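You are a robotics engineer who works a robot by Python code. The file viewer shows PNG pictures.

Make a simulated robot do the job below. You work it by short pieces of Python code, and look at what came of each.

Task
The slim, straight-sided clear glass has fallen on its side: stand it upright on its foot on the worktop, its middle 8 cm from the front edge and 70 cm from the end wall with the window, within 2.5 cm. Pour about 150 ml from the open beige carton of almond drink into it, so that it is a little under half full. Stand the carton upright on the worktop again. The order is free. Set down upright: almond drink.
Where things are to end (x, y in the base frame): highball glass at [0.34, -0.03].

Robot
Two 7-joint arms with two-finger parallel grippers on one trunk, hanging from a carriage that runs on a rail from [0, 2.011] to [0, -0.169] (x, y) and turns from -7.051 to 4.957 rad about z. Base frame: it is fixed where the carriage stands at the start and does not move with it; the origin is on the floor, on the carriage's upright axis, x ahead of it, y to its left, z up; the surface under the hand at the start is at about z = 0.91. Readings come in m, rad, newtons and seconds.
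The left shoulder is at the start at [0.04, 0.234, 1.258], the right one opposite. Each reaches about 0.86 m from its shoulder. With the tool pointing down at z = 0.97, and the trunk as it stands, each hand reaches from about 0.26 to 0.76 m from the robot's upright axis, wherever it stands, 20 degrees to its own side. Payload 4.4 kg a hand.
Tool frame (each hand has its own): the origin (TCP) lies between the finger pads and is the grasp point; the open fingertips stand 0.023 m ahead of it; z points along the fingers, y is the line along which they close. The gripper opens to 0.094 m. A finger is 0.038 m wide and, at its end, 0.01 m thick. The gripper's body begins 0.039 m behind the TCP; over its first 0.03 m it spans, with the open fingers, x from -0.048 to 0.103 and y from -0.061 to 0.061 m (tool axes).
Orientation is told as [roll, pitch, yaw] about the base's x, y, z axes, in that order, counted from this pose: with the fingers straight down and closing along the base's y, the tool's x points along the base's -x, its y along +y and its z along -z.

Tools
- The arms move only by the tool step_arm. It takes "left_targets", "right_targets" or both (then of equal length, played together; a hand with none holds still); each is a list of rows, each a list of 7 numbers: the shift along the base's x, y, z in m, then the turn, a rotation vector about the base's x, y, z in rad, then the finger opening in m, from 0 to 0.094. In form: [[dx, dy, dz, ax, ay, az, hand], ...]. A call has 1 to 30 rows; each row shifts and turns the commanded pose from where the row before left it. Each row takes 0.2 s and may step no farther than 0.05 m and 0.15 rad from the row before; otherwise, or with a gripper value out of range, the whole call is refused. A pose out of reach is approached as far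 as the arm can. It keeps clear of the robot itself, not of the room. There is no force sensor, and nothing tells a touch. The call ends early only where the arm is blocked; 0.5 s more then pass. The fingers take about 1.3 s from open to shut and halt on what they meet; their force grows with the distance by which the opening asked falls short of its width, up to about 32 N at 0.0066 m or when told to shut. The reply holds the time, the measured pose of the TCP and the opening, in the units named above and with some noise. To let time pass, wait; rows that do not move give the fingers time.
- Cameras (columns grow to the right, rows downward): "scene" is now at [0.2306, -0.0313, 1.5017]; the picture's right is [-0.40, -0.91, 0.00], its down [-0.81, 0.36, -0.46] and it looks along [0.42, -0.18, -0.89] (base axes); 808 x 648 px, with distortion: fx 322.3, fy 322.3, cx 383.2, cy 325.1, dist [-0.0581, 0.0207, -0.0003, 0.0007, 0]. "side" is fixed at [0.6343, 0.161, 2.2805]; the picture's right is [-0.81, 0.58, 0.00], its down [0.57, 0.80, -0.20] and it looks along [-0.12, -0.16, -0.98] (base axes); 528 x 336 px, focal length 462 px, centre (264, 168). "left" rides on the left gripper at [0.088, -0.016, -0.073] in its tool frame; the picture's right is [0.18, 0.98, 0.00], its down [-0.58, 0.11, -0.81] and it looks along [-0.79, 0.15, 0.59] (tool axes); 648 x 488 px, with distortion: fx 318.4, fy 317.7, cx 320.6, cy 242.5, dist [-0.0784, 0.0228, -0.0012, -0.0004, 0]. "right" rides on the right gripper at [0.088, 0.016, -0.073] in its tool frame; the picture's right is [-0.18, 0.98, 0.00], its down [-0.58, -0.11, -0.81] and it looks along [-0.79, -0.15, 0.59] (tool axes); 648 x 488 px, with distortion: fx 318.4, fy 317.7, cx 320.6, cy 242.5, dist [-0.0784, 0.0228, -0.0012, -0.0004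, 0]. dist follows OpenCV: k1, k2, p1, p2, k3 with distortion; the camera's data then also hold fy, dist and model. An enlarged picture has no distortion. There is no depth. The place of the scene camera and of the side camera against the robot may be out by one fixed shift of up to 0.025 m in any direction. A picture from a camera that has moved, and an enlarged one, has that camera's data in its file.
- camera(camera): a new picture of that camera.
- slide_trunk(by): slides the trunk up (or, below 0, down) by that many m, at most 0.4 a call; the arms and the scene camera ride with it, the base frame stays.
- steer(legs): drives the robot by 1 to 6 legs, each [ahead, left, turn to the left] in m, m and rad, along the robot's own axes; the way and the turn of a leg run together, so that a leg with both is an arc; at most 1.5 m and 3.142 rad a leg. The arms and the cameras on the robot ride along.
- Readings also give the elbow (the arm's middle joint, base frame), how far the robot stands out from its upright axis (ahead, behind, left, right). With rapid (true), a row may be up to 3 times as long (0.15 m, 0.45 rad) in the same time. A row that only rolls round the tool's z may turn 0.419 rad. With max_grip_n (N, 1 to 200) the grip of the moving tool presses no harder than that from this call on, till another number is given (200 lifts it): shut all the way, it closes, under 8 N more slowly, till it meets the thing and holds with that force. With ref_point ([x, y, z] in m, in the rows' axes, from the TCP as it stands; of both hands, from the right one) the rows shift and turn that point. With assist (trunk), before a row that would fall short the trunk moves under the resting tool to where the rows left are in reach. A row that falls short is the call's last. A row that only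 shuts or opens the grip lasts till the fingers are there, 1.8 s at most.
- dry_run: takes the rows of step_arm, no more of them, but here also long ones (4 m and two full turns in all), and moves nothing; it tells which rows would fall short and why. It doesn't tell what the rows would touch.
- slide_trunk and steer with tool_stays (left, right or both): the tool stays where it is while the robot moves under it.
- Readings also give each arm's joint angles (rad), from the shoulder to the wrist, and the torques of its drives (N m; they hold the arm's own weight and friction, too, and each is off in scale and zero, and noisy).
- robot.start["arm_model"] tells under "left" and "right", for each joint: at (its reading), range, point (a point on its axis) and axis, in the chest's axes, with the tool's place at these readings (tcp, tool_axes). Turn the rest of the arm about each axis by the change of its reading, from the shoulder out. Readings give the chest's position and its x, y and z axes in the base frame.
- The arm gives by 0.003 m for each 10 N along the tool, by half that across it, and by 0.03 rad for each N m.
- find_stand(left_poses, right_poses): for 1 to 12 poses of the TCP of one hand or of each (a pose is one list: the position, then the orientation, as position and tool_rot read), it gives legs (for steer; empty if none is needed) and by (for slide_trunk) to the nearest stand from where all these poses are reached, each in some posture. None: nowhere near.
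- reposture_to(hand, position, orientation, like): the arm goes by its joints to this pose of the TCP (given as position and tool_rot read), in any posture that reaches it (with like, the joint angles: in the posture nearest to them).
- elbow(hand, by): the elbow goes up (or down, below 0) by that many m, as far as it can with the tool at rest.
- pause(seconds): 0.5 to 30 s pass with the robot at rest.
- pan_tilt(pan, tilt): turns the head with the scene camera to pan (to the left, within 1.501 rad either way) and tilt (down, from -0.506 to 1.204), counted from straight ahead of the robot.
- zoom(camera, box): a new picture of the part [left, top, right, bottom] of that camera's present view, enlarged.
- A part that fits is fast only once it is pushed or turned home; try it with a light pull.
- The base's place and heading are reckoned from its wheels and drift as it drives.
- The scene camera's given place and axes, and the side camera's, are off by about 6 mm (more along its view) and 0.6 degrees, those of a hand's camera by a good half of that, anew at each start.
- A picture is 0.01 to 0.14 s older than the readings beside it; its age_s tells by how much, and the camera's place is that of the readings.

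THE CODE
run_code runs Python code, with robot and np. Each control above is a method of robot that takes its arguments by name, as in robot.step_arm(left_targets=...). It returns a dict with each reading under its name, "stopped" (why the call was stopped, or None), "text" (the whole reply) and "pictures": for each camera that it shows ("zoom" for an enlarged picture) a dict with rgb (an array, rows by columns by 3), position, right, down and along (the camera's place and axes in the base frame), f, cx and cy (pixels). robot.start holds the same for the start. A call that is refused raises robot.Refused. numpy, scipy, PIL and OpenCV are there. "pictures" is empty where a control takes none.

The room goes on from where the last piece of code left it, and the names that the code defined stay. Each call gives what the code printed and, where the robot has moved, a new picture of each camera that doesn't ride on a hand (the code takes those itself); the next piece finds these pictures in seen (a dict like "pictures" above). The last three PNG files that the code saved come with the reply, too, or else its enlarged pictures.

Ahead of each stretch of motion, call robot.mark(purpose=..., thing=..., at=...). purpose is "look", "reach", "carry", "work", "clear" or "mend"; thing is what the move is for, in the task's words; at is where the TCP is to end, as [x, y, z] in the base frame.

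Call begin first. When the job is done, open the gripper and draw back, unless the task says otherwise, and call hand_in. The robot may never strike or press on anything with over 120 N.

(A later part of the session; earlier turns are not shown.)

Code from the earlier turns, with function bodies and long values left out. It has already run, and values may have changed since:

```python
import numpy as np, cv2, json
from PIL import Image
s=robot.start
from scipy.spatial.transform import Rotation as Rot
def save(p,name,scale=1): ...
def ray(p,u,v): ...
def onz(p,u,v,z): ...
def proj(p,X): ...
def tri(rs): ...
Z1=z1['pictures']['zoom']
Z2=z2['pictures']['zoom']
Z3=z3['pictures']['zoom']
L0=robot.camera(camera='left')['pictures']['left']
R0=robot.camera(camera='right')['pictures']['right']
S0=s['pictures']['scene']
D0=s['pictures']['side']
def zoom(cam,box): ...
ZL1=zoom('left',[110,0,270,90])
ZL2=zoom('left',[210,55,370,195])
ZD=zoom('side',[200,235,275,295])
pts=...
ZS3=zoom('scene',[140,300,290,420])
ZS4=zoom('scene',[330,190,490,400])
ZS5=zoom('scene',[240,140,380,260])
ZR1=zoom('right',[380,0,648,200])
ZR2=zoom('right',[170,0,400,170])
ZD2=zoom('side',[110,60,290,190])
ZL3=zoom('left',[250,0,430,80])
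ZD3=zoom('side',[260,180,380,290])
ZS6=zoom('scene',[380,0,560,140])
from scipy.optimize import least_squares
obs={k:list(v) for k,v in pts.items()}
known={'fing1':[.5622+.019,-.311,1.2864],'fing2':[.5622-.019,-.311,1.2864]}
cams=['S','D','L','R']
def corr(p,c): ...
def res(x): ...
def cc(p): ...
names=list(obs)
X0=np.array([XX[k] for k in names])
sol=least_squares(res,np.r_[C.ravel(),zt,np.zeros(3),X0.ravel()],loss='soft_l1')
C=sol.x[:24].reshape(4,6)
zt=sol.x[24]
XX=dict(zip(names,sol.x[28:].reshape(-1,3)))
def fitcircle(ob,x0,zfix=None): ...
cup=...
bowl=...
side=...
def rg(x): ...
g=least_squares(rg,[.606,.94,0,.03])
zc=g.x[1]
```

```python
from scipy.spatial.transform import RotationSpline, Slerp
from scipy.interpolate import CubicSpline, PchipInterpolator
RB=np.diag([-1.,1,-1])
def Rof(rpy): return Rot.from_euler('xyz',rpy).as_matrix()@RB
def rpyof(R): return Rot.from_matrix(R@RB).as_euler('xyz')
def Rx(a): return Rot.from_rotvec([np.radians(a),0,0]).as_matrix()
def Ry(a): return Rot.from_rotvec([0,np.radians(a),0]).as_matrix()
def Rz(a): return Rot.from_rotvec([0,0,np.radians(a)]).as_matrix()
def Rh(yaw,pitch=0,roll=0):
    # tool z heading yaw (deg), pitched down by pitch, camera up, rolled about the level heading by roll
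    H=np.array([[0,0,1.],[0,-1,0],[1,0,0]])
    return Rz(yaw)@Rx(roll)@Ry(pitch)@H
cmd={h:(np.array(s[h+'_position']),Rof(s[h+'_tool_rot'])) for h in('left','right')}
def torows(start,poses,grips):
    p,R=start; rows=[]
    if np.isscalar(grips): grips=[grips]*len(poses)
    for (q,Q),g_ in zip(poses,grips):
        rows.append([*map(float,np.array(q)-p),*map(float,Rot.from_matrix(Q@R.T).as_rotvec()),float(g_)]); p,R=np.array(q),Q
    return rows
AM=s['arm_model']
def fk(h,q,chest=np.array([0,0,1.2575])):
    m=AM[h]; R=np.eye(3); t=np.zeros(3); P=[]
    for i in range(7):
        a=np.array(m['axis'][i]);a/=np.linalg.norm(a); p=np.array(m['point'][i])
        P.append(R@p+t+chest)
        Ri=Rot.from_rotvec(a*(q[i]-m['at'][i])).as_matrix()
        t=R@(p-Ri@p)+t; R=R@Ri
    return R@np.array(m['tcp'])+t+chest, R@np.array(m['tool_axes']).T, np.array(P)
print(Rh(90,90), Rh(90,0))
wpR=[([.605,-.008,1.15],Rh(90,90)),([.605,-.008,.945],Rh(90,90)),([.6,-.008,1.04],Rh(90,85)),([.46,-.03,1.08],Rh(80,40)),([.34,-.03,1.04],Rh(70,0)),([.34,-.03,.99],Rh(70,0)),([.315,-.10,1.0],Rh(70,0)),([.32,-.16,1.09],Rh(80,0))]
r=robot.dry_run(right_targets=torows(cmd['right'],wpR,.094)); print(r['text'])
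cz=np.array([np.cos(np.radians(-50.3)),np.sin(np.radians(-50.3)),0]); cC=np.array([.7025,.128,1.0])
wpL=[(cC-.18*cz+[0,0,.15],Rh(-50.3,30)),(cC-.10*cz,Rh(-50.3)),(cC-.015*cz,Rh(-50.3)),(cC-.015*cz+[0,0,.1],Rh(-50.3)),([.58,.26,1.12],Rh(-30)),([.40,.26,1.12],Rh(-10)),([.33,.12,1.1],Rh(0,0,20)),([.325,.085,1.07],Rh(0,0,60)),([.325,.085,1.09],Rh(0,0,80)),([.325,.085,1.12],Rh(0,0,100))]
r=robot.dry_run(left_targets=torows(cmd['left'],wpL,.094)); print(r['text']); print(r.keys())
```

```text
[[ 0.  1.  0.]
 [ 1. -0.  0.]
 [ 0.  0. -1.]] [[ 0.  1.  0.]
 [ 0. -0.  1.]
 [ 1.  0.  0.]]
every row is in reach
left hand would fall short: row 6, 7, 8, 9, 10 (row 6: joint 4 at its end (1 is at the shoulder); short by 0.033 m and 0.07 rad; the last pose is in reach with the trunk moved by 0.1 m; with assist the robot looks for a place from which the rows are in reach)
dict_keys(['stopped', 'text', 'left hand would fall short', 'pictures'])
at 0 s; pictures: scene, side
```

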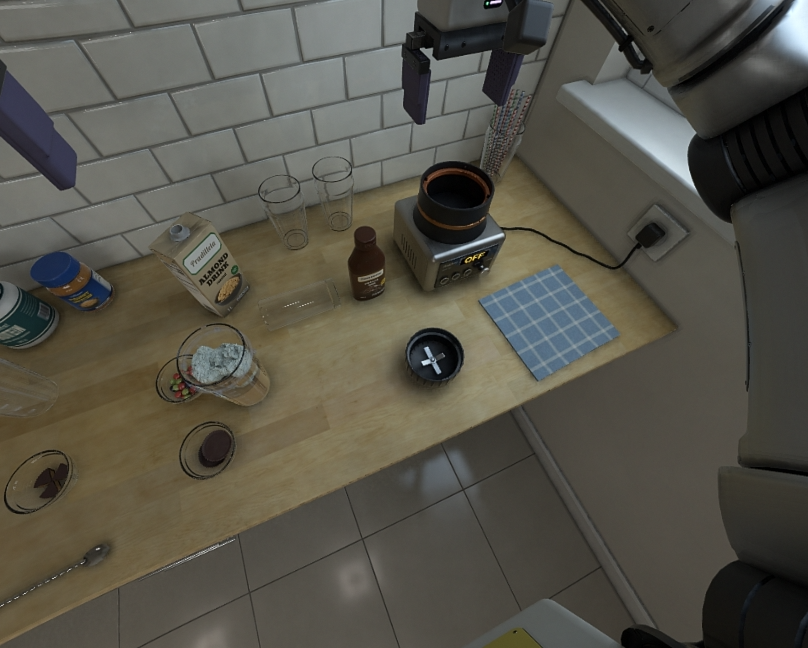

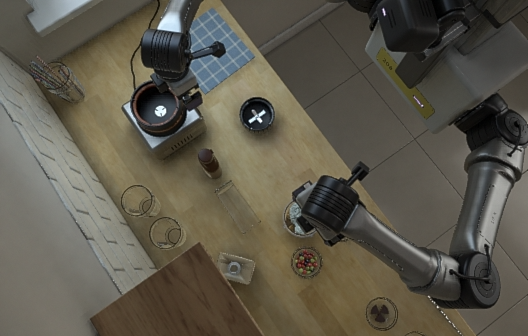

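```python
q0={h:np.array(s[h+'_joint angles']) for h in('left','right')}
for q4 in (0.035,1.0,2.0,2.3,2.4,2.513):
    q=q0['left'].copy();q[3]=q4;p,R,P=fk('left',q);print(q4,np.linalg.norm(P[5]-P[1]))
def ik(h,p,R,qs,chest=np.array([0,0,1.2575]),w=1e-3,qref=None,marg=0.0):
    rg_=np.array(AM[h]['range']); qref=qs if qref is None else qref
    def r(q):
        a,B,P=fk(h,q,chest)
        return np.r_[a-p,0.2*Rot.from_matrix(B@R.T).as_rotvec(),w*(q-qref)]
    o=least_squares(r,np.clip(qs,rg_[:,0]+marg+1e-4,rg_[:,1]-marg-1e-4),bounds=(rg_[:,0]+marg,rg_[:,1]-marg))
    return o.x,np.linalg.norm(o.fun[:6])
def follow(h,wps,q,chest=np.array([0,0,1.2575]),n=3,start=None):
    p,R=fk(h,q,chest)[:2]
    for a,B in wps:
        sl=Slerp([0,1],Rot.from_matrix([R,B]))
        for t in np.linspace(0,1,n+1)[1:]:
            q,e=ik(h,p+(np.array(a)-p)*t,sl(t).as_matrix(),q,chest,marg=.05)
        P=fk(h,q,chest)[2]; print(np.round(a,3),'q',np.round(q,2),'e %.4f'%e,'elb',np.round(P[3],2),'wr',np.round(P[5],2))
        p,R=np.array(a),B
    return q
follow('right',wpR,q0['right']);print()
follow('left',wpL,q0['left']);print()
follow('left',wpL,q0['left'],np.array([0,0,1.2575+.15]));print()
follow('right',wpR,q0['right'],np.array([0,0,1.2575+.15]));print()
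```

```text
0.035 0.7009796299383755
1.0 0.644734026459716
2.0 0.4328439127949635
2.3 0.34597395340825876
2.4 0.31531296415382337
2.513 0.2798376859992815
[ 0.605 -0.008  1.15 ] q [ 1.58  0.18 -1.42  1.22 -1.61  1.72 -0.53] e 0.0000 elb [ 0.41 -0.27  1.27] wr [ 0.61 -0.01  1.31]
[ 0.605 -0.008  0.945] q [ 1.31  0.15 -1.56  1.12 -1.8   1.43 -0.59] e 0.0000 elb [ 0.4  -0.26  1.16] wr [ 0.61 -0.01  1.11]
[ 0.6   -0.008  1.04 ] q [ 1.41  0.22 -1.47  1.27 -1.7   1.51 -0.53] e 0.0000 elb [ 0.41 -0.29  1.2 ] wr [ 0.6  -0.02  1.2 ]
[ 0.46 -0.03  1.08] q [ 1.07  0.68 -1.18  2.07 -1.77  0.94 -0.15] e 0.0000 elb [ 0.32 -0.45  1.12] wr [ 0.44 -0.15  1.18]
[ 0.34 -0.03  1.04] q [ 0.32  0.76 -0.96  2.35 -2.32  0.23 -0.11] e 0.0000 elb [ 0.15 -0.47  0.99] wr [ 0.28 -0.18  1.04]
[ 0.34 -0.03  0.99] q [ 0.36  0.79 -1.12  2.23 -2.31  0.05 -0.17] e 0.0000 elb [ 0.15 -0.48  1.  ] wr [ 0.28 -0.18  0.99]
[ 0.315 -0.1    1.   ] q [-0.04  0.87 -0.66  2.32 -1.23  0.28 -1.28] e 0.0000 elb [ 0.05 -0.51  1.  ] wr [ 0.26 -0.25  1.  ]
[ 0.32 -0.16  1.09] q [-0.03  1.04 -0.35  2.4  -0.9   0.55 -1.26] e 0.0000 elb [ 0.06 -0.55  1.06] wr [ 0.29 -0.32  1.09]

[0.588 0.266 1.15 ] q [ 1.37  1.12 -1.38  1.82 -1.36  0.58 -0.34] e 0.0000 elb [0.23 0.56 1.22] wr [0.5  0.37 1.23]
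[0.639 0.205 1.   ] q [ 0.55  0.62 -0.61  1.45 -0.9   0.47 -1.44] e 0.0000 elb [0.23 0.44 1.  ] wr [0.54 0.33 1.  ]
[0.693 0.14  1.   ] q [ 0.7   0.44 -0.69  1.24 -0.94  0.47 -1.46] e 0.0000 elb [0.28 0.38 1.01] wr [0.59 0.26 1.  ]
[0.693 0.14  1.1  ] q [ 0.9   0.6  -0.9   1.42 -1.01  0.31 -1.11] e 0.0000 elb [0.31 0.42 1.07] wr [0.59 0.26 1.1 ]
[0.58 0.26 1.12] q [ 1.07  1.14 -1.37  1.99 -0.69 -0.35 -1.15] e 0.0000 elb [0.21 0.56 1.18] wr [0.44 0.34 1.12]
[0.4  0.26 1.12] q [-0.11  0.97 -0.31  2.46 -0.57 -0.65 -1.81] e 0.0403 elb [0.05 0.54 1.04] wr [0.27 0.31 1.09]
[0.33 0.12 1.1 ] q [-0.48 -0.2  -0.5   2.46 -1.05 -0.44 -2.95] e 0.0508 elb [-0.1   0.15  0.92] wr [0.19 0.09 1.05]
[0.325 0.085 1.07 ] q [ 0.63  0.48 -1.64  2.46 -1.09 -1.87 -2.95] e 0.0210 elb [0.24 0.38 0.98] wr [0.17 0.07 1.05]
[0.325 0.085 1.09 ] q [ 0.98  0.52 -1.93  2.46 -0.93 -1.96 -2.95] e 0.0489 elb [0.32 0.39 1.06] wr [0.19 0.09 1.05]
[0.325 0.085 1.12 ] q [ 1.37  0.48 -2.17  2.46 -0.65 -1.96 -2.95] e 0.0879 elb [0.37 0.38 1.17] wr [0.23 0.11 1.07]

[0.588 0.266 1.15 ] q [ 1.12  1.05 -1.45  1.7  -1.25  0.34 -0.66] e 0.0000 elb [0.23 0.54 1.32] wr [0.5  0.37 1.23]
[0.639 0.205 1.   ] q [ 0.49  0.39 -0.51  0.97 -0.71  0.75 -1.96] e 0.0000 elb [0.23 0.36 1.11] wr [0.54 0.33 1.  ]
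[0.693 0.14  1.   ] q [ 0.68  0.2  -0.52  0.63 -0.72  0.8  -2.06] e 0.0000 elb [0.29 0.29 1.14] wr [0.59 0.26 1.  ]
[0.693 0.14  1.1  ] q [ 0.67  0.39 -0.68  1.1  -0.78  0.53 -1.7 ] e 0.0000 elb [0.28 0.36 1.15] wr [0.59 0.26 1.1 ]
[0.58 0.26 1.12] q [ 0.28  0.76 -0.55  1.73 -0.76  0.02 -1.6 ] e 0.0000 elb [0.14 0.48 1.14] wr [0.44 0.34 1.12]
[0.4  0.26 1.12] q [-0.32  0.76 -0.36  2.27 -0.97 -0.52 -1.65] e 0.0000 elb [-0.02  0.48  1.13] wr [0.24 0.29 1.12]
[0.33 0.12 1.1 ] q [-0.34  0.38 -0.73  2.28 -1.34 -0.83 -2.2 ] e 0.0000 elb [-0.06  0.36  1.06] wr [0.17 0.12 1.1 ]
[0.325 0.085 1.07 ] q [-0.29  0.34 -0.83  2.15 -1.46 -0.89 -2.8 ] e 0.0000 elb [-0.04  0.34  1.06] wr [0.16 0.09 1.07]
[0.325 0.085 1.09 ] q [ 0.57  0.56 -1.8   2.21 -1.12 -1.77 -2.95] e 0.0000 elb [0.22 0.41 1.12] wr [0.16 0.09 1.09]
[0.325 0.085 1.12 ] q [ 1.02  0.5  -2.22  2.3  -0.86 -1.96 -2.95] e 0.0384 elb [0.32 0.39 1.21] wr [0.18 0.11 1.11]

[ 0.605 -0.008  1.15 ] q [ 1.34  0.17 -1.46  1.19 -1.81  1.55 -0.56] e 0.0000 elb [ 0.41 -0.27  1.33] wr [ 0.61 -0.01  1.31]
[ 0.605 -0.008  0.945] q [ 1.08 -0.01 -1.56  0.7  -1.92  1.21 -0.79] e 0.0000 elb [ 0.37 -0.2   1.23] wr [ 0.61 -0.01  1.11]
[ 0.6   -0.008  1.04 ] q [ 1.18  0.16 -1.49  1.08 -1.87  1.33 -0.64] e 0.0000 elb [ 0.39 -0.26  1.27] wr [ 0.6  -0.02  1.2 ]
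[ 0.46 -0.03  1.08] q [ 0.81  0.65 -1.24  1.88 -1.88  0.76 -0.39] e 0.0000 elb [ 0.28 -0.44  1.2 ] wr [ 0.44 -0.15  1.18]
[ 0.34 -0.03  1.04] q [ 0.61  0.77 -1.6   1.96 -2.09 -0.35 -0.4 ] e 0.0000 elb [ 0.21 -0.47  1.17] wr [ 0.28 -0.18  1.04]
[ 0.34 -0.03  0.99] q [ 0.62  0.71 -1.69  1.8  -2.19 -0.48 -0.31] e 0.0000 elb [ 0.21 -0.45  1.16] wr [ 0.28 -0.18  0.99]
[ 0.315 -0.1    1.   ] q [ 0.65  0.89 -1.78  1.89 -2.27 -0.58 -0.24] e 0.0000 elb [ 0.19 -0.51  1.2 ] wr [ 0.26 -0.25  1.  ]
[ 0.32 -0.16  1.09] q [ 1.02  1.11 -2.    2.07 -2.56 -0.62  0.17] e 0.0000 elb [ 0.2  -0.56  1.29] wr [ 0.29 -0.32  1.09]
at 0 s; pictures: none, as the robot has not moved
```

```python
def spline(wps,v=.04,w=.12,ease=2.5,nmin=2):
    P=np.array([np.array(a,float) for a,_ in wps]); Rs=Rot.from_matrix([b for _,b in wps])
    d=[max(np.linalg.norm(P[i+1]-P[i])/v,(Rs[i+1]*Rs[i].inv()).magnitude()/w,1e-3) for i in range(len(P)-1)]
    t=np.r_[0,np.cumsum(d)]
    fp=PchipInterpolator(t,P) if len(P)>2 else (lambda x:P[0]+np.outer(np.atleast_1d(x)/t[-1],P[1]-P[0]))
    Q=Rs.as_quat()
    for i in range(1,len(Q)):
        if Q[i]@Q[i-1]<0: Q[i]*=-1
    fq=CubicSpline(t,Q,bc_type='natural') if len(P)>2 else None
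    fr=(lambda x:Rot.from_quat(fq(x))) if fq is not None else Slerp(t,Rs)
    u=np.linspace(0,t[-1],600); pp=fp(u); rr=fr(u)
    ds=np.maximum(np.linalg.norm(np.diff(pp,axis=0),axis=1)/v,(rr[1:]*rr[:-1].inv()).magnitude()/w)
    S=np.r_[0,np.cumsum(ds)]
    n=nmin
    while True:
        k=np.arange(n)+.5; sp=np.minimum(1,np.minimum(k,n-k)/ease)
        if sp.sum()>=S[-1]: break
        n+=1
    sk=np.cumsum(sp)/sp.sum()*S[-1]; uk=np.clip(np.interp(sk,S,u),0,t[-1])
    return list(zip(fp(uk),fr(uk).as_matrix()))
def boxpts(lo,hi,st=.008):
    ax=[np.linspace(a,b,max(2,int((b-a)/st)+1)) for a,b in zip(lo,hi)]
    G=np.stack(np.meshgrid(*ax,indexing='ij'),-1).reshape(-1,3)
    m=np.any(np.isclose(G,lo)|np.isclose(G,hi),axis=1); return G[m]
def handpts(h,op=.094):
    cy=.016 if h=='right' else -.016
    return np.vstack([boxpts([-.019,op/2,-.04],[.019,op/2+.014,.023]),boxpts([-.019,-op/2-.014,-.04],[.019,-op/2,.023]),
      boxpts([-.02,-.061,-.06],[.02,.061,-.039]),boxpts([-.05,-.061,-.12],[.04,.061,-.06]),boxpts([-.05,-.055,-.21],[.05,.055,-.12]),
      boxpts([.065,cy-.022,-.11],[.112,cy+.022,-.05])])
def sd_cyl(X,c,r,z1):
    a=np.linalg.norm(X[:,:2]-c,axis=1)-r; b=X[:,2]-z1
    return np.where((a>0)&(b>0),np.hypot(a,b),np.maximum(a,b))
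def sd_box(X,c,yaw,hx,hy,z1):
    Y=(X-[c[0],c[1],0])@Rz(yaw); q=np.stack([abs(Y[:,0])-hx,abs(Y[:,1])-hy,X[:,2]-z1],1)
    return np.linalg.norm(np.maximum(q,0),axis=1)+np.minimum(q.max(1),0)
OB={'table':lambda X:np.where(X[:,0]>.25,X[:,2]-zt,1),'cup':lambda X:sd_cyl(X,[.486,.123],.056,1.075),'bowl':lambda X:sd_cyl(X,[.536,.23],.046,.948),
'cookie':lambda X:sd_cyl(X,[.395,.204],.048,.95),'bottle':lambda X:np.minimum(sd_cyl(X,[.599,-.157],.036,1.05),sd_cyl(X,[.599,-.157],.022,1.085)),
'blender':lambda X:sd_box(X,[.62,-.343],0,.11,.09,1.13),'blade':lambda X:sd_cyl(X,[.3985,-.2065],.055,.95),'pint1':lambda X:sd_cyl(X,[.814,-.167],.044,1.058),'pint2':lambda X:sd_cyl(X,[.80,-.051],.044,1.058),
'carton':lambda X:sd_box(X,[.7025,.128],-50.3,.045,.029,1.112),'wall':lambda X:.885-X[:,0]}
def clear(poses,ptsT,skip=()):
    out={}
    for k,f in OB.items():
        if k in skip: continue
        d=[f(ptsT@R.T+p).min() for p,R in poses]; i=int(np.argmin(d))
        if d[i]<.06: out[k]=(round(float(d[i]),3),i)
    return out
Rg=Rh(90,100); pg=np.array([.605,-.005,.944]); pre=pg-.11*Rg[:,2]
pA=spline([cmd['right'],([.592,-.11,1.215],Rz(-58)@Rx(0)@RB),(pre,Rg)])
print(len(pA),clear(pA,handpts('right')),clear(spline([(pre,Rg),(pg,Rg)]),handpts('right')))
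wpR=[pA[len(pA)//2],(pre,Rg),(pg,Rg),([.595,-.012,1.02],Rh(90,92)),([.47,-.04,1.07],Rh(80,45)),([.34,-.035,1.03],Rh(72,10)),([.34,-.035,.993],Rh(72,10)),([.315,-.11,1.01],Rh(72,10)),([.325,-.16,1.09],Rh(85,0))]
print(robot.dry_run(right_targets=torows(cmd['right'],wpR,.094))['text'])
def pourpose(th,lip,yaw=-90,lipT=np.array([.118,0,.024])):
    R=Rh(yaw,th); return np.array(lip)-R@lipT,R
wpL=[(cC-.18*cz+[0,0,.15],Rh(-50.3,30)),(cC-.10*cz,Rh(-50.3)),(cC-.015*cz,Rh(-50.3)),([.66,.14,1.15],Rh(-52)),([.5,.12,1.2],Rh(-72)),([.34,.08,1.12],Rh(-90,5)),pourpose(45,[.34,-.01,1.15]),pourpose(75,[.34,-.018,1.11]),pourpose(90,[.34,-.018,1.105]),pourpose(100,[.34,-.018,1.105])]
print(robot.dry_run(left_targets=torows(cmd['left'],wpL,.094))['text'])
follow('left',wpL,q0['left']);follow('right',wpR,q0['right']);
```

```text
17 {'cup': (0.04, 16), 'carton': (0.011, 16)} {'table': (0.01, 5), 'cup': (0.028, 5), 'carton': (0.01, 0)}
every row is in reach
every row is in reach
[0.588 0.266 1.15 ] q [ 1.37  1.12 -1.38  1.82 -1.36  0.58 -0.34] e 0.0000 elb [0.23 0.56 1.22] wr [0.5  0.37 1.23]
[0.639 0.205 1.   ] q [ 0.55  0.62 -0.61  1.45 -0.9   0.47 -1.44] e 0.0000 elb [0.23 0.44 1.  ] wr [0.54 0.33 1.  ]
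[0.693 0.14  1.   ] q [ 0.7   0.44 -0.69  1.24 -0.94  0.47 -1.46] e 0.0000 elb [0.28 0.38 1.01] wr [0.59 0.26 1.  ]
[0.66 0.14 1.15] q [ 1.04  0.74 -1.08  1.61 -1.03  0.2  -0.91] e 0.0000 elb [0.3  0.47 1.12] wr [0.56 0.27 1.15]
[0.5  0.12 1.2 ] q [ 0.98  0.95 -1.    2.06 -0.91  0.34 -0.89] e 0.0000 elb [0.25 0.52 1.14] wr [0.45 0.27 1.2 ]
[0.34 0.08 1.12] q [ 0.77  1.02 -1.09  2.37 -0.97  0.4  -1.03] e 0.0000 elb [0.2  0.54 1.11] wr [0.34 0.24 1.13]
[0.34  0.09  1.084] q [ 1.15  0.95 -1.32  2.43 -1.67  0.91 -0.18] e 0.0000 elb [0.26 0.52 1.17] wr [0.34 0.2  1.2 ]
[0.34  0.102 1.103] q [ 1.44  0.76 -1.42  2.41 -1.61  1.42  0.07] e 0.0000 elb [0.33 0.47 1.22] wr [0.34 0.14 1.26]
[0.34  0.1   1.129] q [ 1.58  0.61 -1.46  2.35 -1.49  1.65  0.17] e 0.0000 elb [0.36 0.42 1.26] wr [0.34 0.1  1.29]
[0.34  0.094 1.149] q [ 1.66  0.51 -1.49  2.29 -1.39  1.78  0.22] e 0.0000 elb [0.38 0.39 1.29] wr [0.34 0.07 1.31]
[ 0.589 -0.134  1.235] q [ 1.69  0.47 -1.35  1.41 -1.49  1.84 -1.29] e 0.0000 elb [ 0.39 -0.38  1.3 ] wr [ 0.59 -0.14  1.4 ]
[0.605 0.014 1.052] q [ 1.48  0.05 -1.55  1.1  -1.74  1.69 -0.53] e 0.0000 elb [ 0.41 -0.22  1.22] wr [0.61 0.04 1.21]
[ 0.605 -0.005  0.944] q [ 1.33  0.06 -1.63  1.04 -1.83  1.53 -0.57] e 0.0000 elb [ 0.4  -0.23  1.17] wr [0.61 0.02 1.1 ]
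[ 0.595 -0.012  1.02 ] q [ 1.41  0.19 -1.52  1.25 -1.74  1.57 -0.51] e 0.0000 elb [ 0.41 -0.27  1.2 ] wr [ 0.6  -0.01  1.18]
[ 0.47 -0.04  1.07] q [ 1.1   0.68 -1.21  2.03 -1.75  1.   -0.17] e 0.0000 elb [ 0.32 -0.45  1.13] wr [ 0.45 -0.15  1.18]
[ 0.34  -0.035  1.03 ] q [ 0.41  0.8  -1.01  2.37 -2.33  0.39 -0.02] e 0.0000 elb [ 0.17 -0.49  1.01] wr [ 0.29 -0.19  1.06]
[ 0.34  -0.035  0.993] q [ 0.4   0.81 -1.09  2.29 -2.33  0.29 -0.09] e 0.0000 elb [ 0.16 -0.49  1.01] wr [ 0.29 -0.19  1.02]
[ 0.315 -0.11   1.01 ] q [ 0.52  1.12 -1.25  2.4  -2.21  0.06 -0.13] e 0.0000 elb [ 0.14 -0.56  1.1 ] wr [ 0.27 -0.26  1.04]
[ 0.325 -0.16   1.09 ] q [ 1.38  1.28 -1.98  2.35 -2.78 -0.48  0.68] e 0.0000 elb [ 0.17 -0.59  1.22] wr [ 0.31 -0.32  1.09]
at 0 s; pictures: scene, side
```

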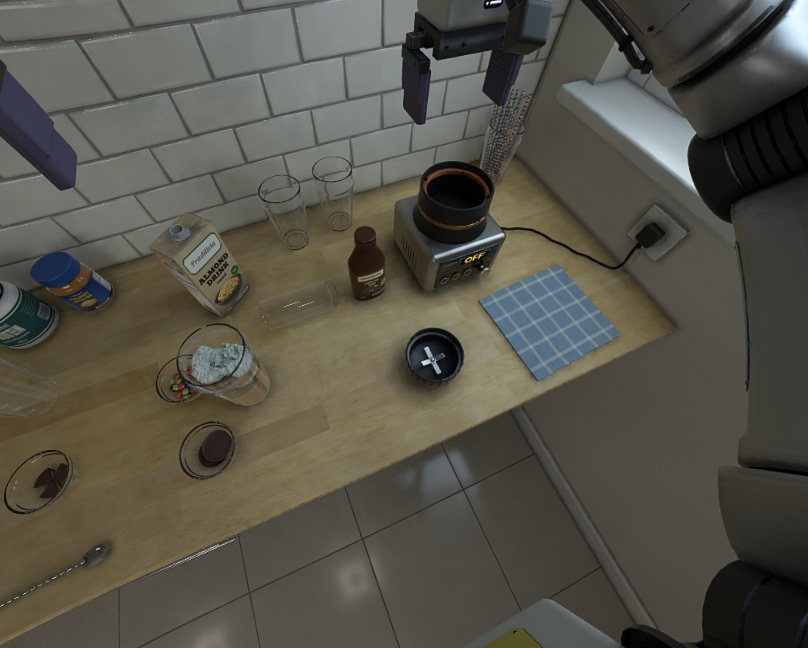

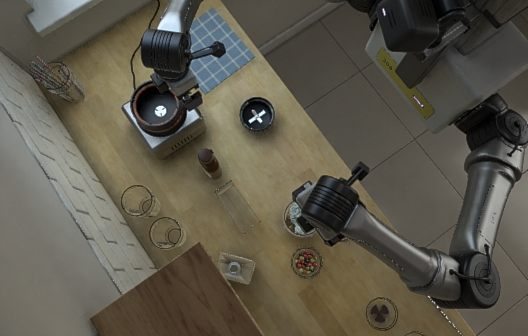

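```python
last={}
def run(h,poses,grip,**kw):
    rows=torows(cmd[h],poses,grip); r=None
    for i in range(0,len(rows),30):
        r=robot.step_arm(**{h+'_targets':rows[i:i+30]},**kw)
        if r['stopped']:
            print('STOPPED',r['stopped']); cmd[h]=(np.array(r[h+'_position']),Rof(r[h+'_tool_rot'])); last['r']=r; return r
    cmd[h]=(np.array(poses[-1][0]),np.array(poses[-1][1])); last['r']=r
    return r
def rep(r,h):
    p=np.array(r[h+'_position']);R=Rof(r[h+'_tool_rot'])
    print('t',r['time_s'],h,p,'err',p-cmd[h][0],'rot err deg',np.degrees(Rot.from_matrix(R@cmd[h][1].T).as_rotvec()).round(2),'w',r[h+'_gripper_width'],'\n q',r[h+'_joint angles'],'tau',r[h+'_joint torques'],'elb',r[h+'_elbow'],'chest',r['chest position'])
Rg=Rh(90,96); pg=np.array([.605,-.008,.944]); pre=pg+[0,0,.10]
pA=spline([cmd['right'],([.592,-.11,1.215],Rz(-58)@RB),(pre,Rg)])
print(len(pA),clear(pA,handpts('right')),clear(spline([(pre,Rg),(pg,Rg)]),handpts('right')))
robot.mark(purpose='reach',thing='highball glass',at=pg.tolist())
r=run('right',pA,.094); rep(r,'right')
R1=robot.camera(camera='right')['pictures']['right']; save(R1,'r1.png',1.5)
print({a:b for a,b in R1.items() if a!='rgb'})
```

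```text
17 {'cup': (0.053, 16), 'carton': (0.027, 16)} {'table': (0.011, 4), 'cup': (0.037, 4), 'carton': (0.025, 1)}
t 3.9 right [ 0.605  -0.0068  1.0431] err [ 0.      0.0012 -0.0009] rot err deg [ 0.04 -0.06  0.05] w 0.0939 
 q [1.621, 0.124, -1.829, 1.185, -1.48, 1.443, -0.524] tau [25.54, -1.09, 8.03, -2.63, -0.01, -0.04, -0.16] elb [0.414, -0.2528, 1.2703] chest [0.0005, 0.0004, 1.2574]
{'position': array([0.6201, 0.087 , 1.1087]), 'right': array([ 0.9828, -0.1835,  0.021 ]), 'down': array([-0.111 , -0.4962,  0.861 ]), 'along': array([-0.1476, -0.8486, -0.5081]), 'f': 318.4, 'cx': 320.6, 'cy': 242.5, 'fy': 317.7, 'dist': array([-0.0784,  0.0228, -0.0012, -0.0004,  0.    ]), 'model': 'radial', 'age_s': 0.027}
at 4 s; pictures: scene, side, r1.png
```

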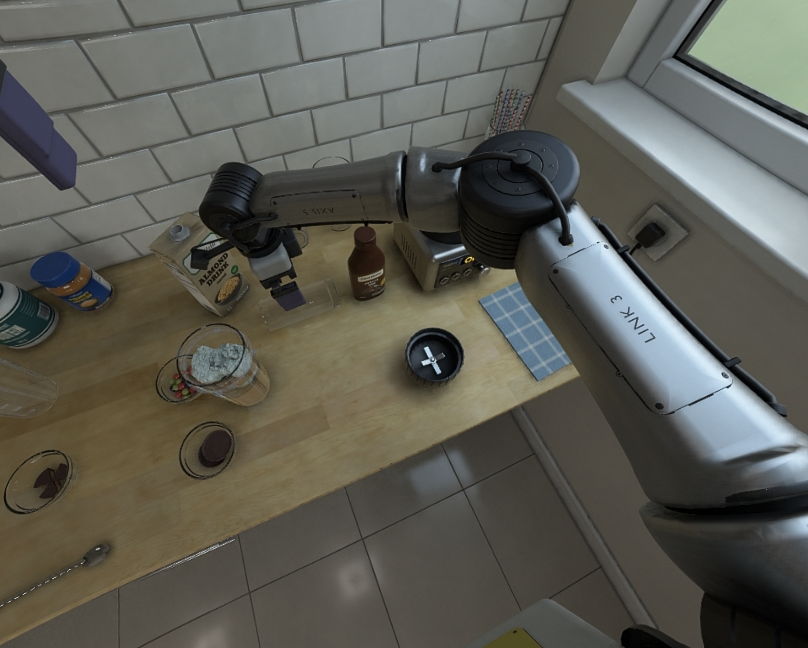

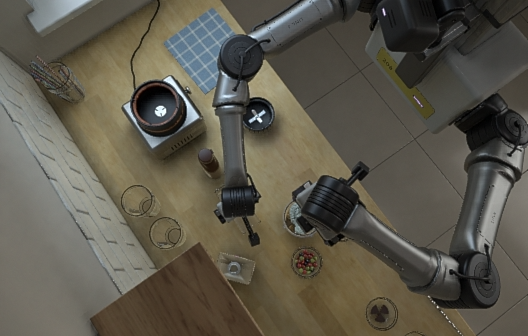

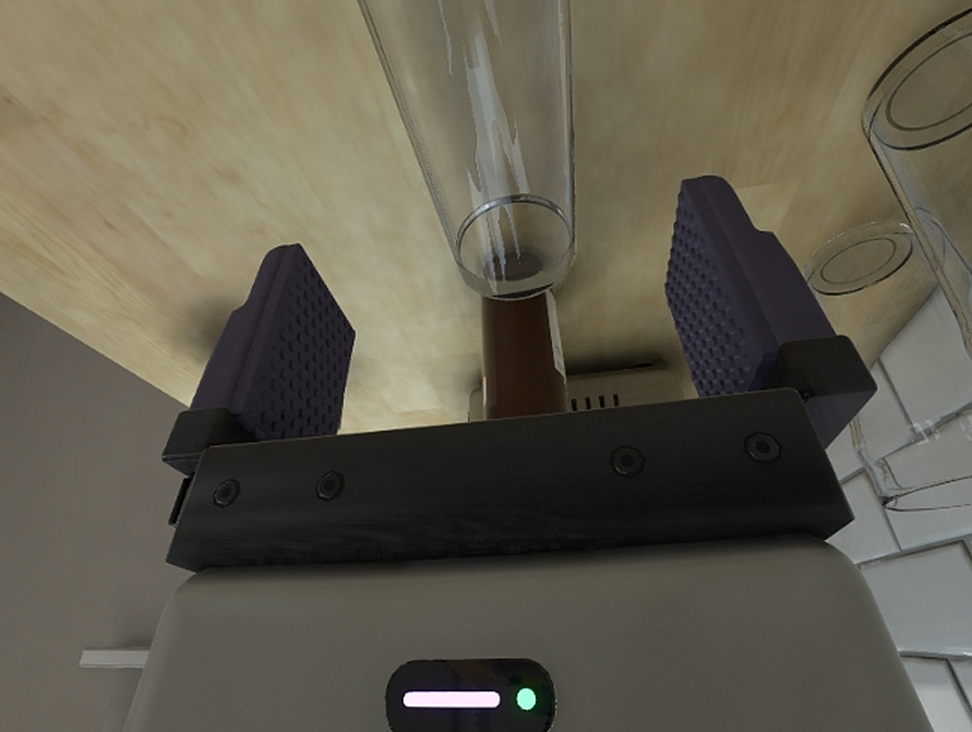

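```python
from PIL import ImageDraw
def overlay(p,curves,name,scale=1):
    im=Image.fromarray(np.asarray(p['rgb']).astype('uint8')); im=im.resize((int(im.width*scale),int(im.height*scale)),Image.LANCZOS); d=ImageDraw.Draw(im)
    for c in curves:
        for u,v in (proj(p,c)+.5)*scale-.5: d.ellipse([u-1,v-1,u+1,v+1],fill=(255,0,0))
    im.save(name)
def circ(c,ax,r,n=36):
    ax=np.array(ax,float);ax/=np.linalg.norm(ax); e1=np.cross(ax,[.3,.5,.8]);e1/=np.linalg.norm(e1);e2=np.cross(ax,e1)
    t=np.linspace(0,2*np.pi,n,endpoint=False)[:,None]; return np.array(c)+r*(np.cos(t)*e1+np.sin(t)*e2)
ZR3=zoom('right',[230,0,460,215])
side2=[(R1,u/1.5,v/1.5) for u,v in [(358,0),(408,135),(453,255),(571,0),(574,120),(577,235)]]
side=side+side2
g=least_squares(rg,g.x); print(g.x,np.array(g.fun))
gc=np.array([g.x[0],0,g.x[1]]); ga=np.array([np.sin(g.x[2]),np.cos(g.x[2]),0])
cur=[circ(gc+ga*y,ga,g.x[3]) for y in(-.0885,.0595)]
overlay(ZR3,cur,'o1.png',1.5);overlay(cc(Z1),cur,'o2.png');overlay(cc(ZL1),cur,'o3.png',1.5)
```

```text
[ 0.6062  0.9366 -0.001   0.0311] [ 0.0016  0.0008 -0.0017  0.0006  0.0002  0.0001  0.0005  0.0011 -0.0011
 -0.0002  0.0008 -0.0019  0.0011 -0.0034 -0.0006  0.0001 -0.0007 -0.0021
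  0.002   0.0017  0.0016 -0.0015]
at 4 s; pictures: o1.png, o2.png, o3.png
```

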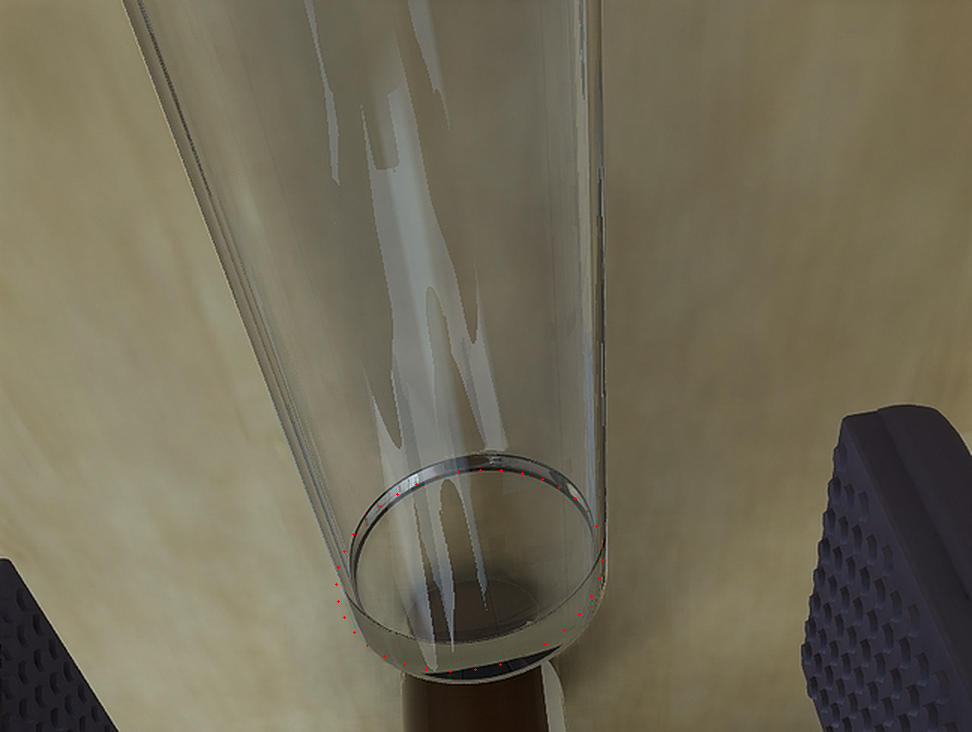

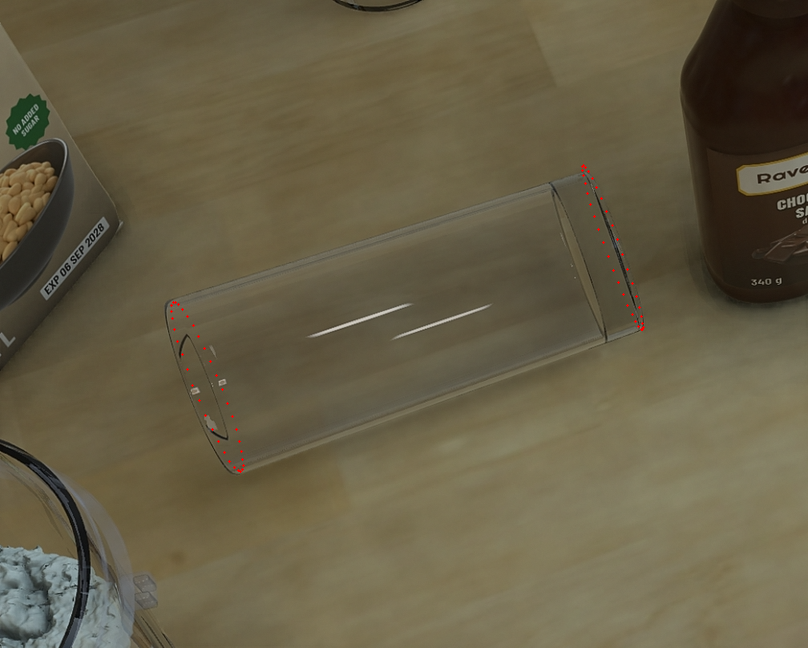

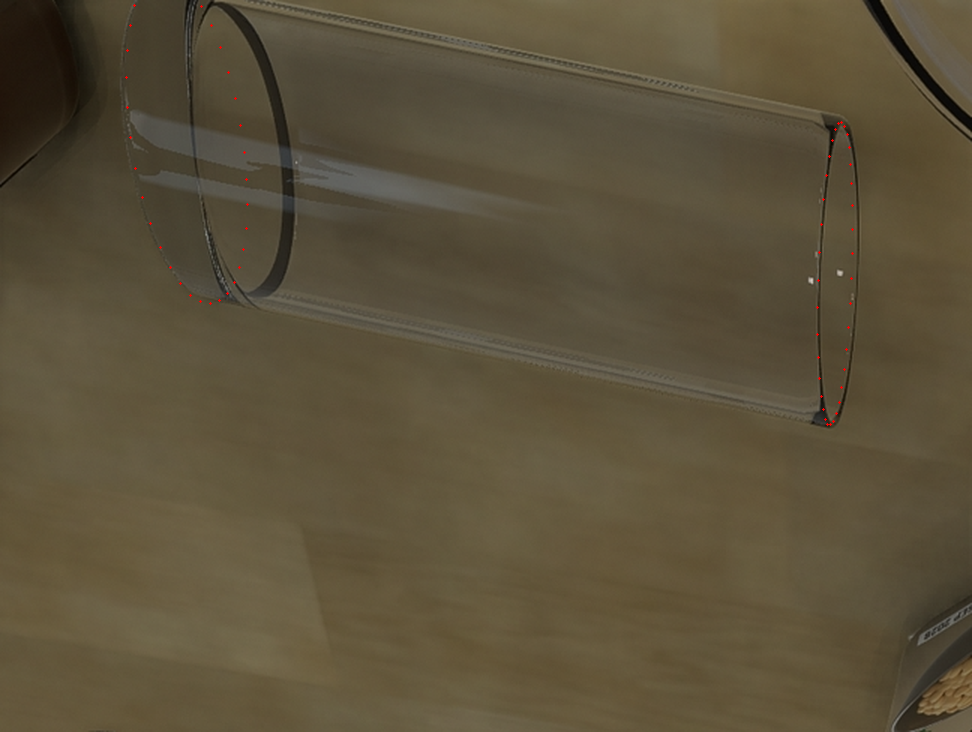

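```python
pg=np.array([.606,-.008,.944])
robot.mark(purpose='reach',thing='highball glass',at=pg.tolist())
ps=spline([cmd['right'],(pg,Rg)],v=.028,ease=2)
r=run('right',ps+[ps[-1]],[.094]*len(ps)+[0.0],max_grip_n=24); rep(r,'right')
R2=robot.camera(camera='right')['pictures']['right']; save(R2,'r2.png',1.5)
ZG=zoom('scene',[220,240,380,370])
save(ZG,'zg.png')
```

```text
t 7.0 right [ 0.6058 -0.0071  0.9444] err [-0.0002  0.0009  0.0004] rot err deg [-0.19  0.17  0.08] w 0.0623 
 q [1.47, 0.072, -1.887, 1.061, -1.559, 1.332, -0.562] tau [25.43, -1.09, 7.95, -2.99, -0.23, 0.1, -0.11] elb [0.4128, -0.2312, 1.2098] chest [0.0003, 0.0005, 1.2574]
at 7 s; pictures: scene, side, r2.png, zg.png
```

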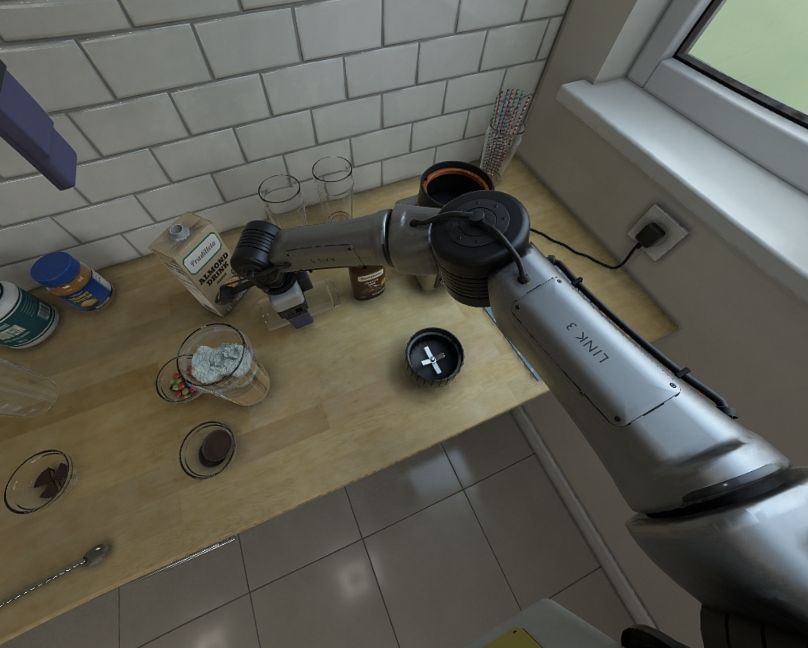

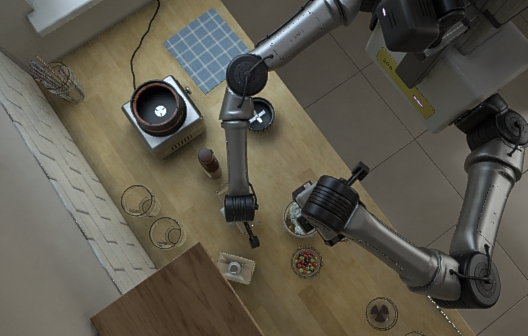

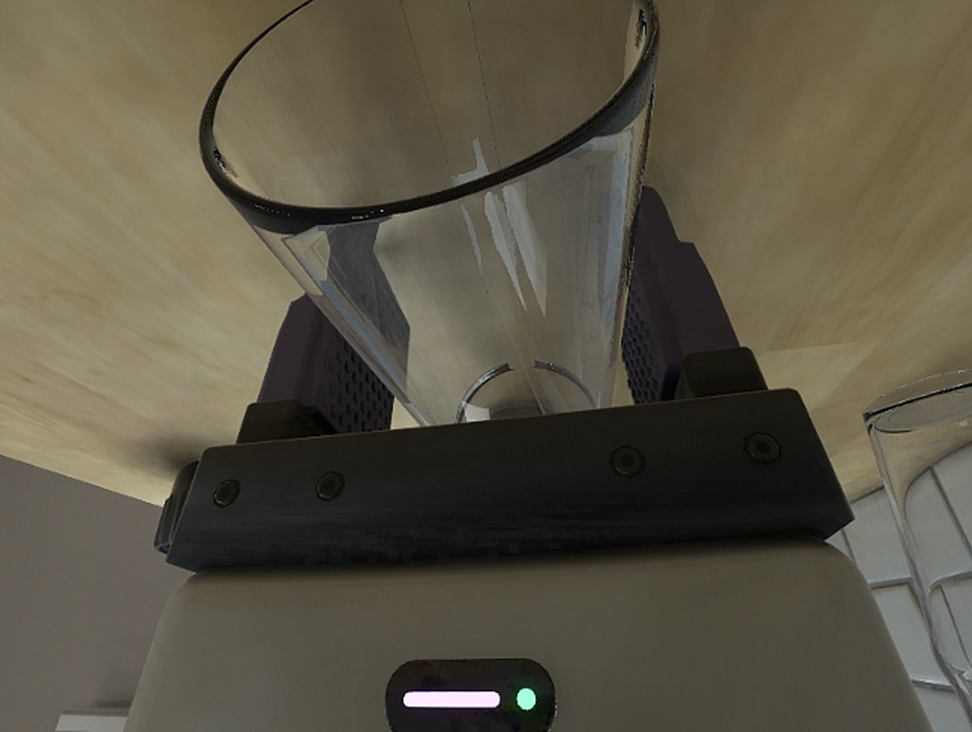

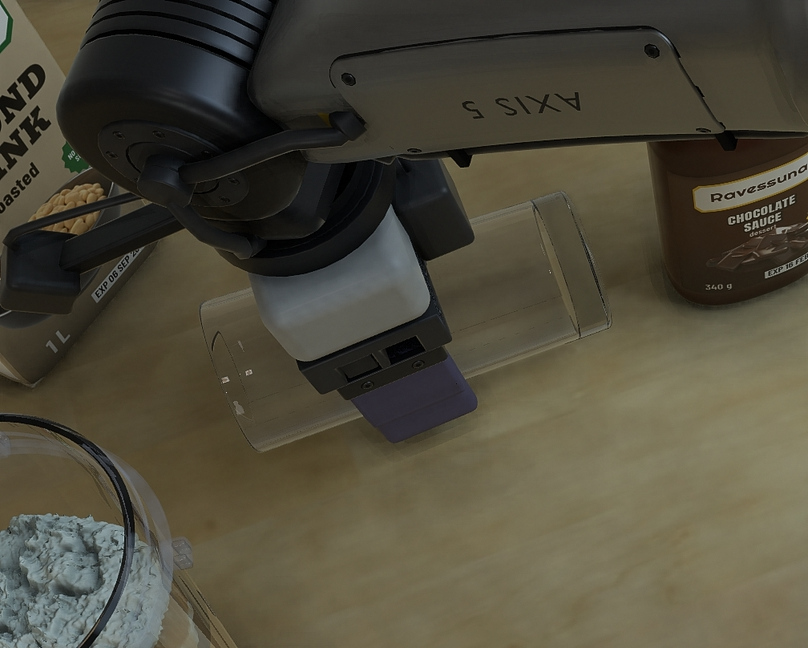

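```python
pm=np.array(r['right_position']);Rm=Rof(r['right_tool_rot'])
ga=np.array([0,np.cos(np.radians(.75)),np.sin(np.radians(.75))])
footT=Rm.T@(np.array([pm[0],-.0885,zt+.0302])-pm); axT=Rm.T@ga; print(footT,axT)
glassT=np.vstack([circ(footT+axT*l,axT,.030+.002*l/.15,16) for l in np.linspace(0,.15,10)])
pit=np.degrees(np.arctan2(-axT[2],axT[0])); print('pitch',pit)
Rp=Rh(72,pit); print(Rp@axT)
pp=np.array([.34,-.03,zt])-Rp@footT; print(pp)
pB=spline([cmd['right'],([.598,-.012,1.0],Rh(90,94)),([.535,-.035,1.055],Rh(88,74)),([.425,-.04,1.06],Rh(80,36)),([.352,-.035,1.04],Rh(73,11)),(pp+[0,0,.018],Rp)],v=.035,w=.11)
print(len(pB),clear(pB,handpts('right',.062)),clear(pB[3:],glassT))
print(robot.dry_run(right_targets=torows(cmd['right'],pB,0))['text'])
```

```text
[-0.0803 -0.0001  0.0146] [ 0.9927  0.0014 -0.1208]
pitch 6.938220959249004
[ 0.0014 -0.0004  1.    ]
[ 0.3386 -0.0346  0.9898]
19 {'table': (0.018, 0), 'cup': (0.038, 0), 'bottle': (0.033, 6), 'blender': (0.054, 10), 'blade': (0.022, 18), 'carton': (0.025, 0)} {'table': (0.018, 15), 'cup': (0.029, 4), 'bottle': (0.013, 1)}
every row is in reach
at 7 s; pictures: scene, side
```

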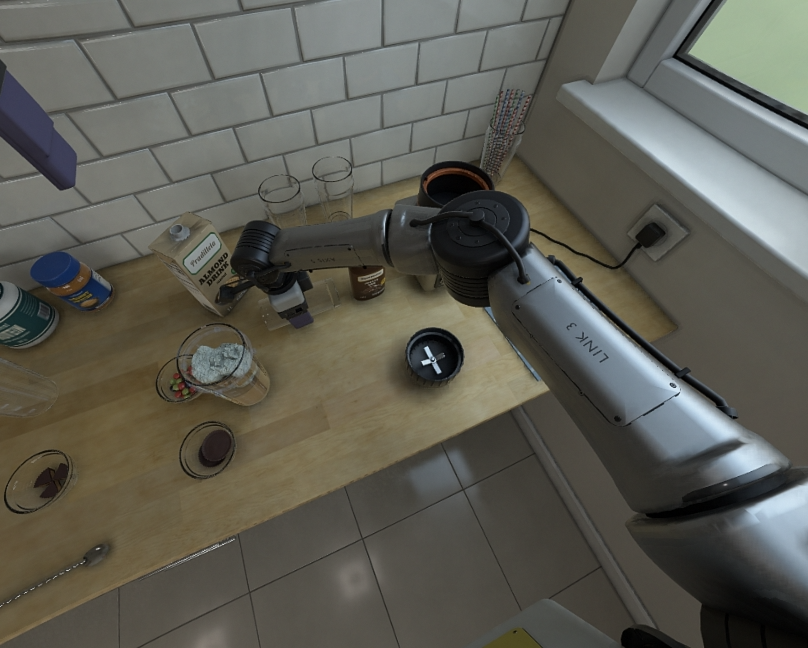

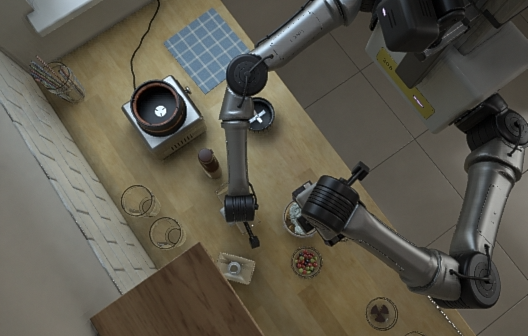

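```python
pB=spline([cmd['right'],([.596,-.005,1.0],Rh(90,94)),([.53,-.025,1.06],Rh(88,73)),([.425,-.038,1.062],Rh(80,36)),([.352,-.035,1.04],Rh(73,11)),(pp+[0,0,.018],Rp)],v=.035,w=.11)
print(len(pB),clear(pB,handpts('right',.062)),clear(pB[3:],glassT))
robot.mark(purpose='carry',thing='highball glass',at=pp.tolist())
r=run('right',pB,0.0); rep(r,'right')
R3=robot.camera(camera='right')['pictures']['right']; save(R3,'r3.png',1.5)
pm=np.array(r['right_position']);Rm=Rof(r['right_tool_rot'])
ft=pm+Rm@footT; ax=Rm@axT; print(ft,ax)
cur=[circ(ft,ax,.030),circ(ft+.15*ax,ax,.032)]
uv=proj(cc(S0),ft+.075*ax)[0]; print(uv)
ZG=zoom('scene',[uv[0]-70,uv[1]-56,uv[0]+70,uv[1]+56]);ZG['cam']='S'
overlay(cc(ZG),cur,'o1.png')
uv=proj(cc(D0),ft+.075*ax)[0]
ZH=zoom('side',[uv[0]-55,uv[1]-35,uv[0]+55,uv[1]+35]);ZH['cam']='D'
overlay(cc(ZH),cur,'o2.png',1.5)
```

```text
19 {'table': (0.018, 0), 'cup': (0.033, 3), 'bottle': (0.042, 7), 'blender': (0.058, 10), 'blade': (0.022, 18), 'carton': (0.024, 0)} {'table': (0.018, 15), 'cup': (0.02, 3), 'bottle': (0.025, 1)}
t 11.3 right [ 0.3386 -0.0368  1.0075] err [-0.     -0.0022 -0.0003] rot err deg [-0.23  0.33 -0.02] w 0.0 
 q [0.503, 0.848, -1.192, 2.309, -2.555, 0.199, 0.183] tau [11.52, 4.32, 6.07, 5.26, 0.11, -0.86, 0.0] elb [0.1817, -0.4956, 1.0289] chest [0.0004, 0.0003, 1.2577]
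[ 0.3395 -0.0326  0.926 ] [0.0072 0.0036 1.    ]
[353.2361 417.6248]
at 11 s; pictures: scene, side, r3.png, o1.png, o2.png
```

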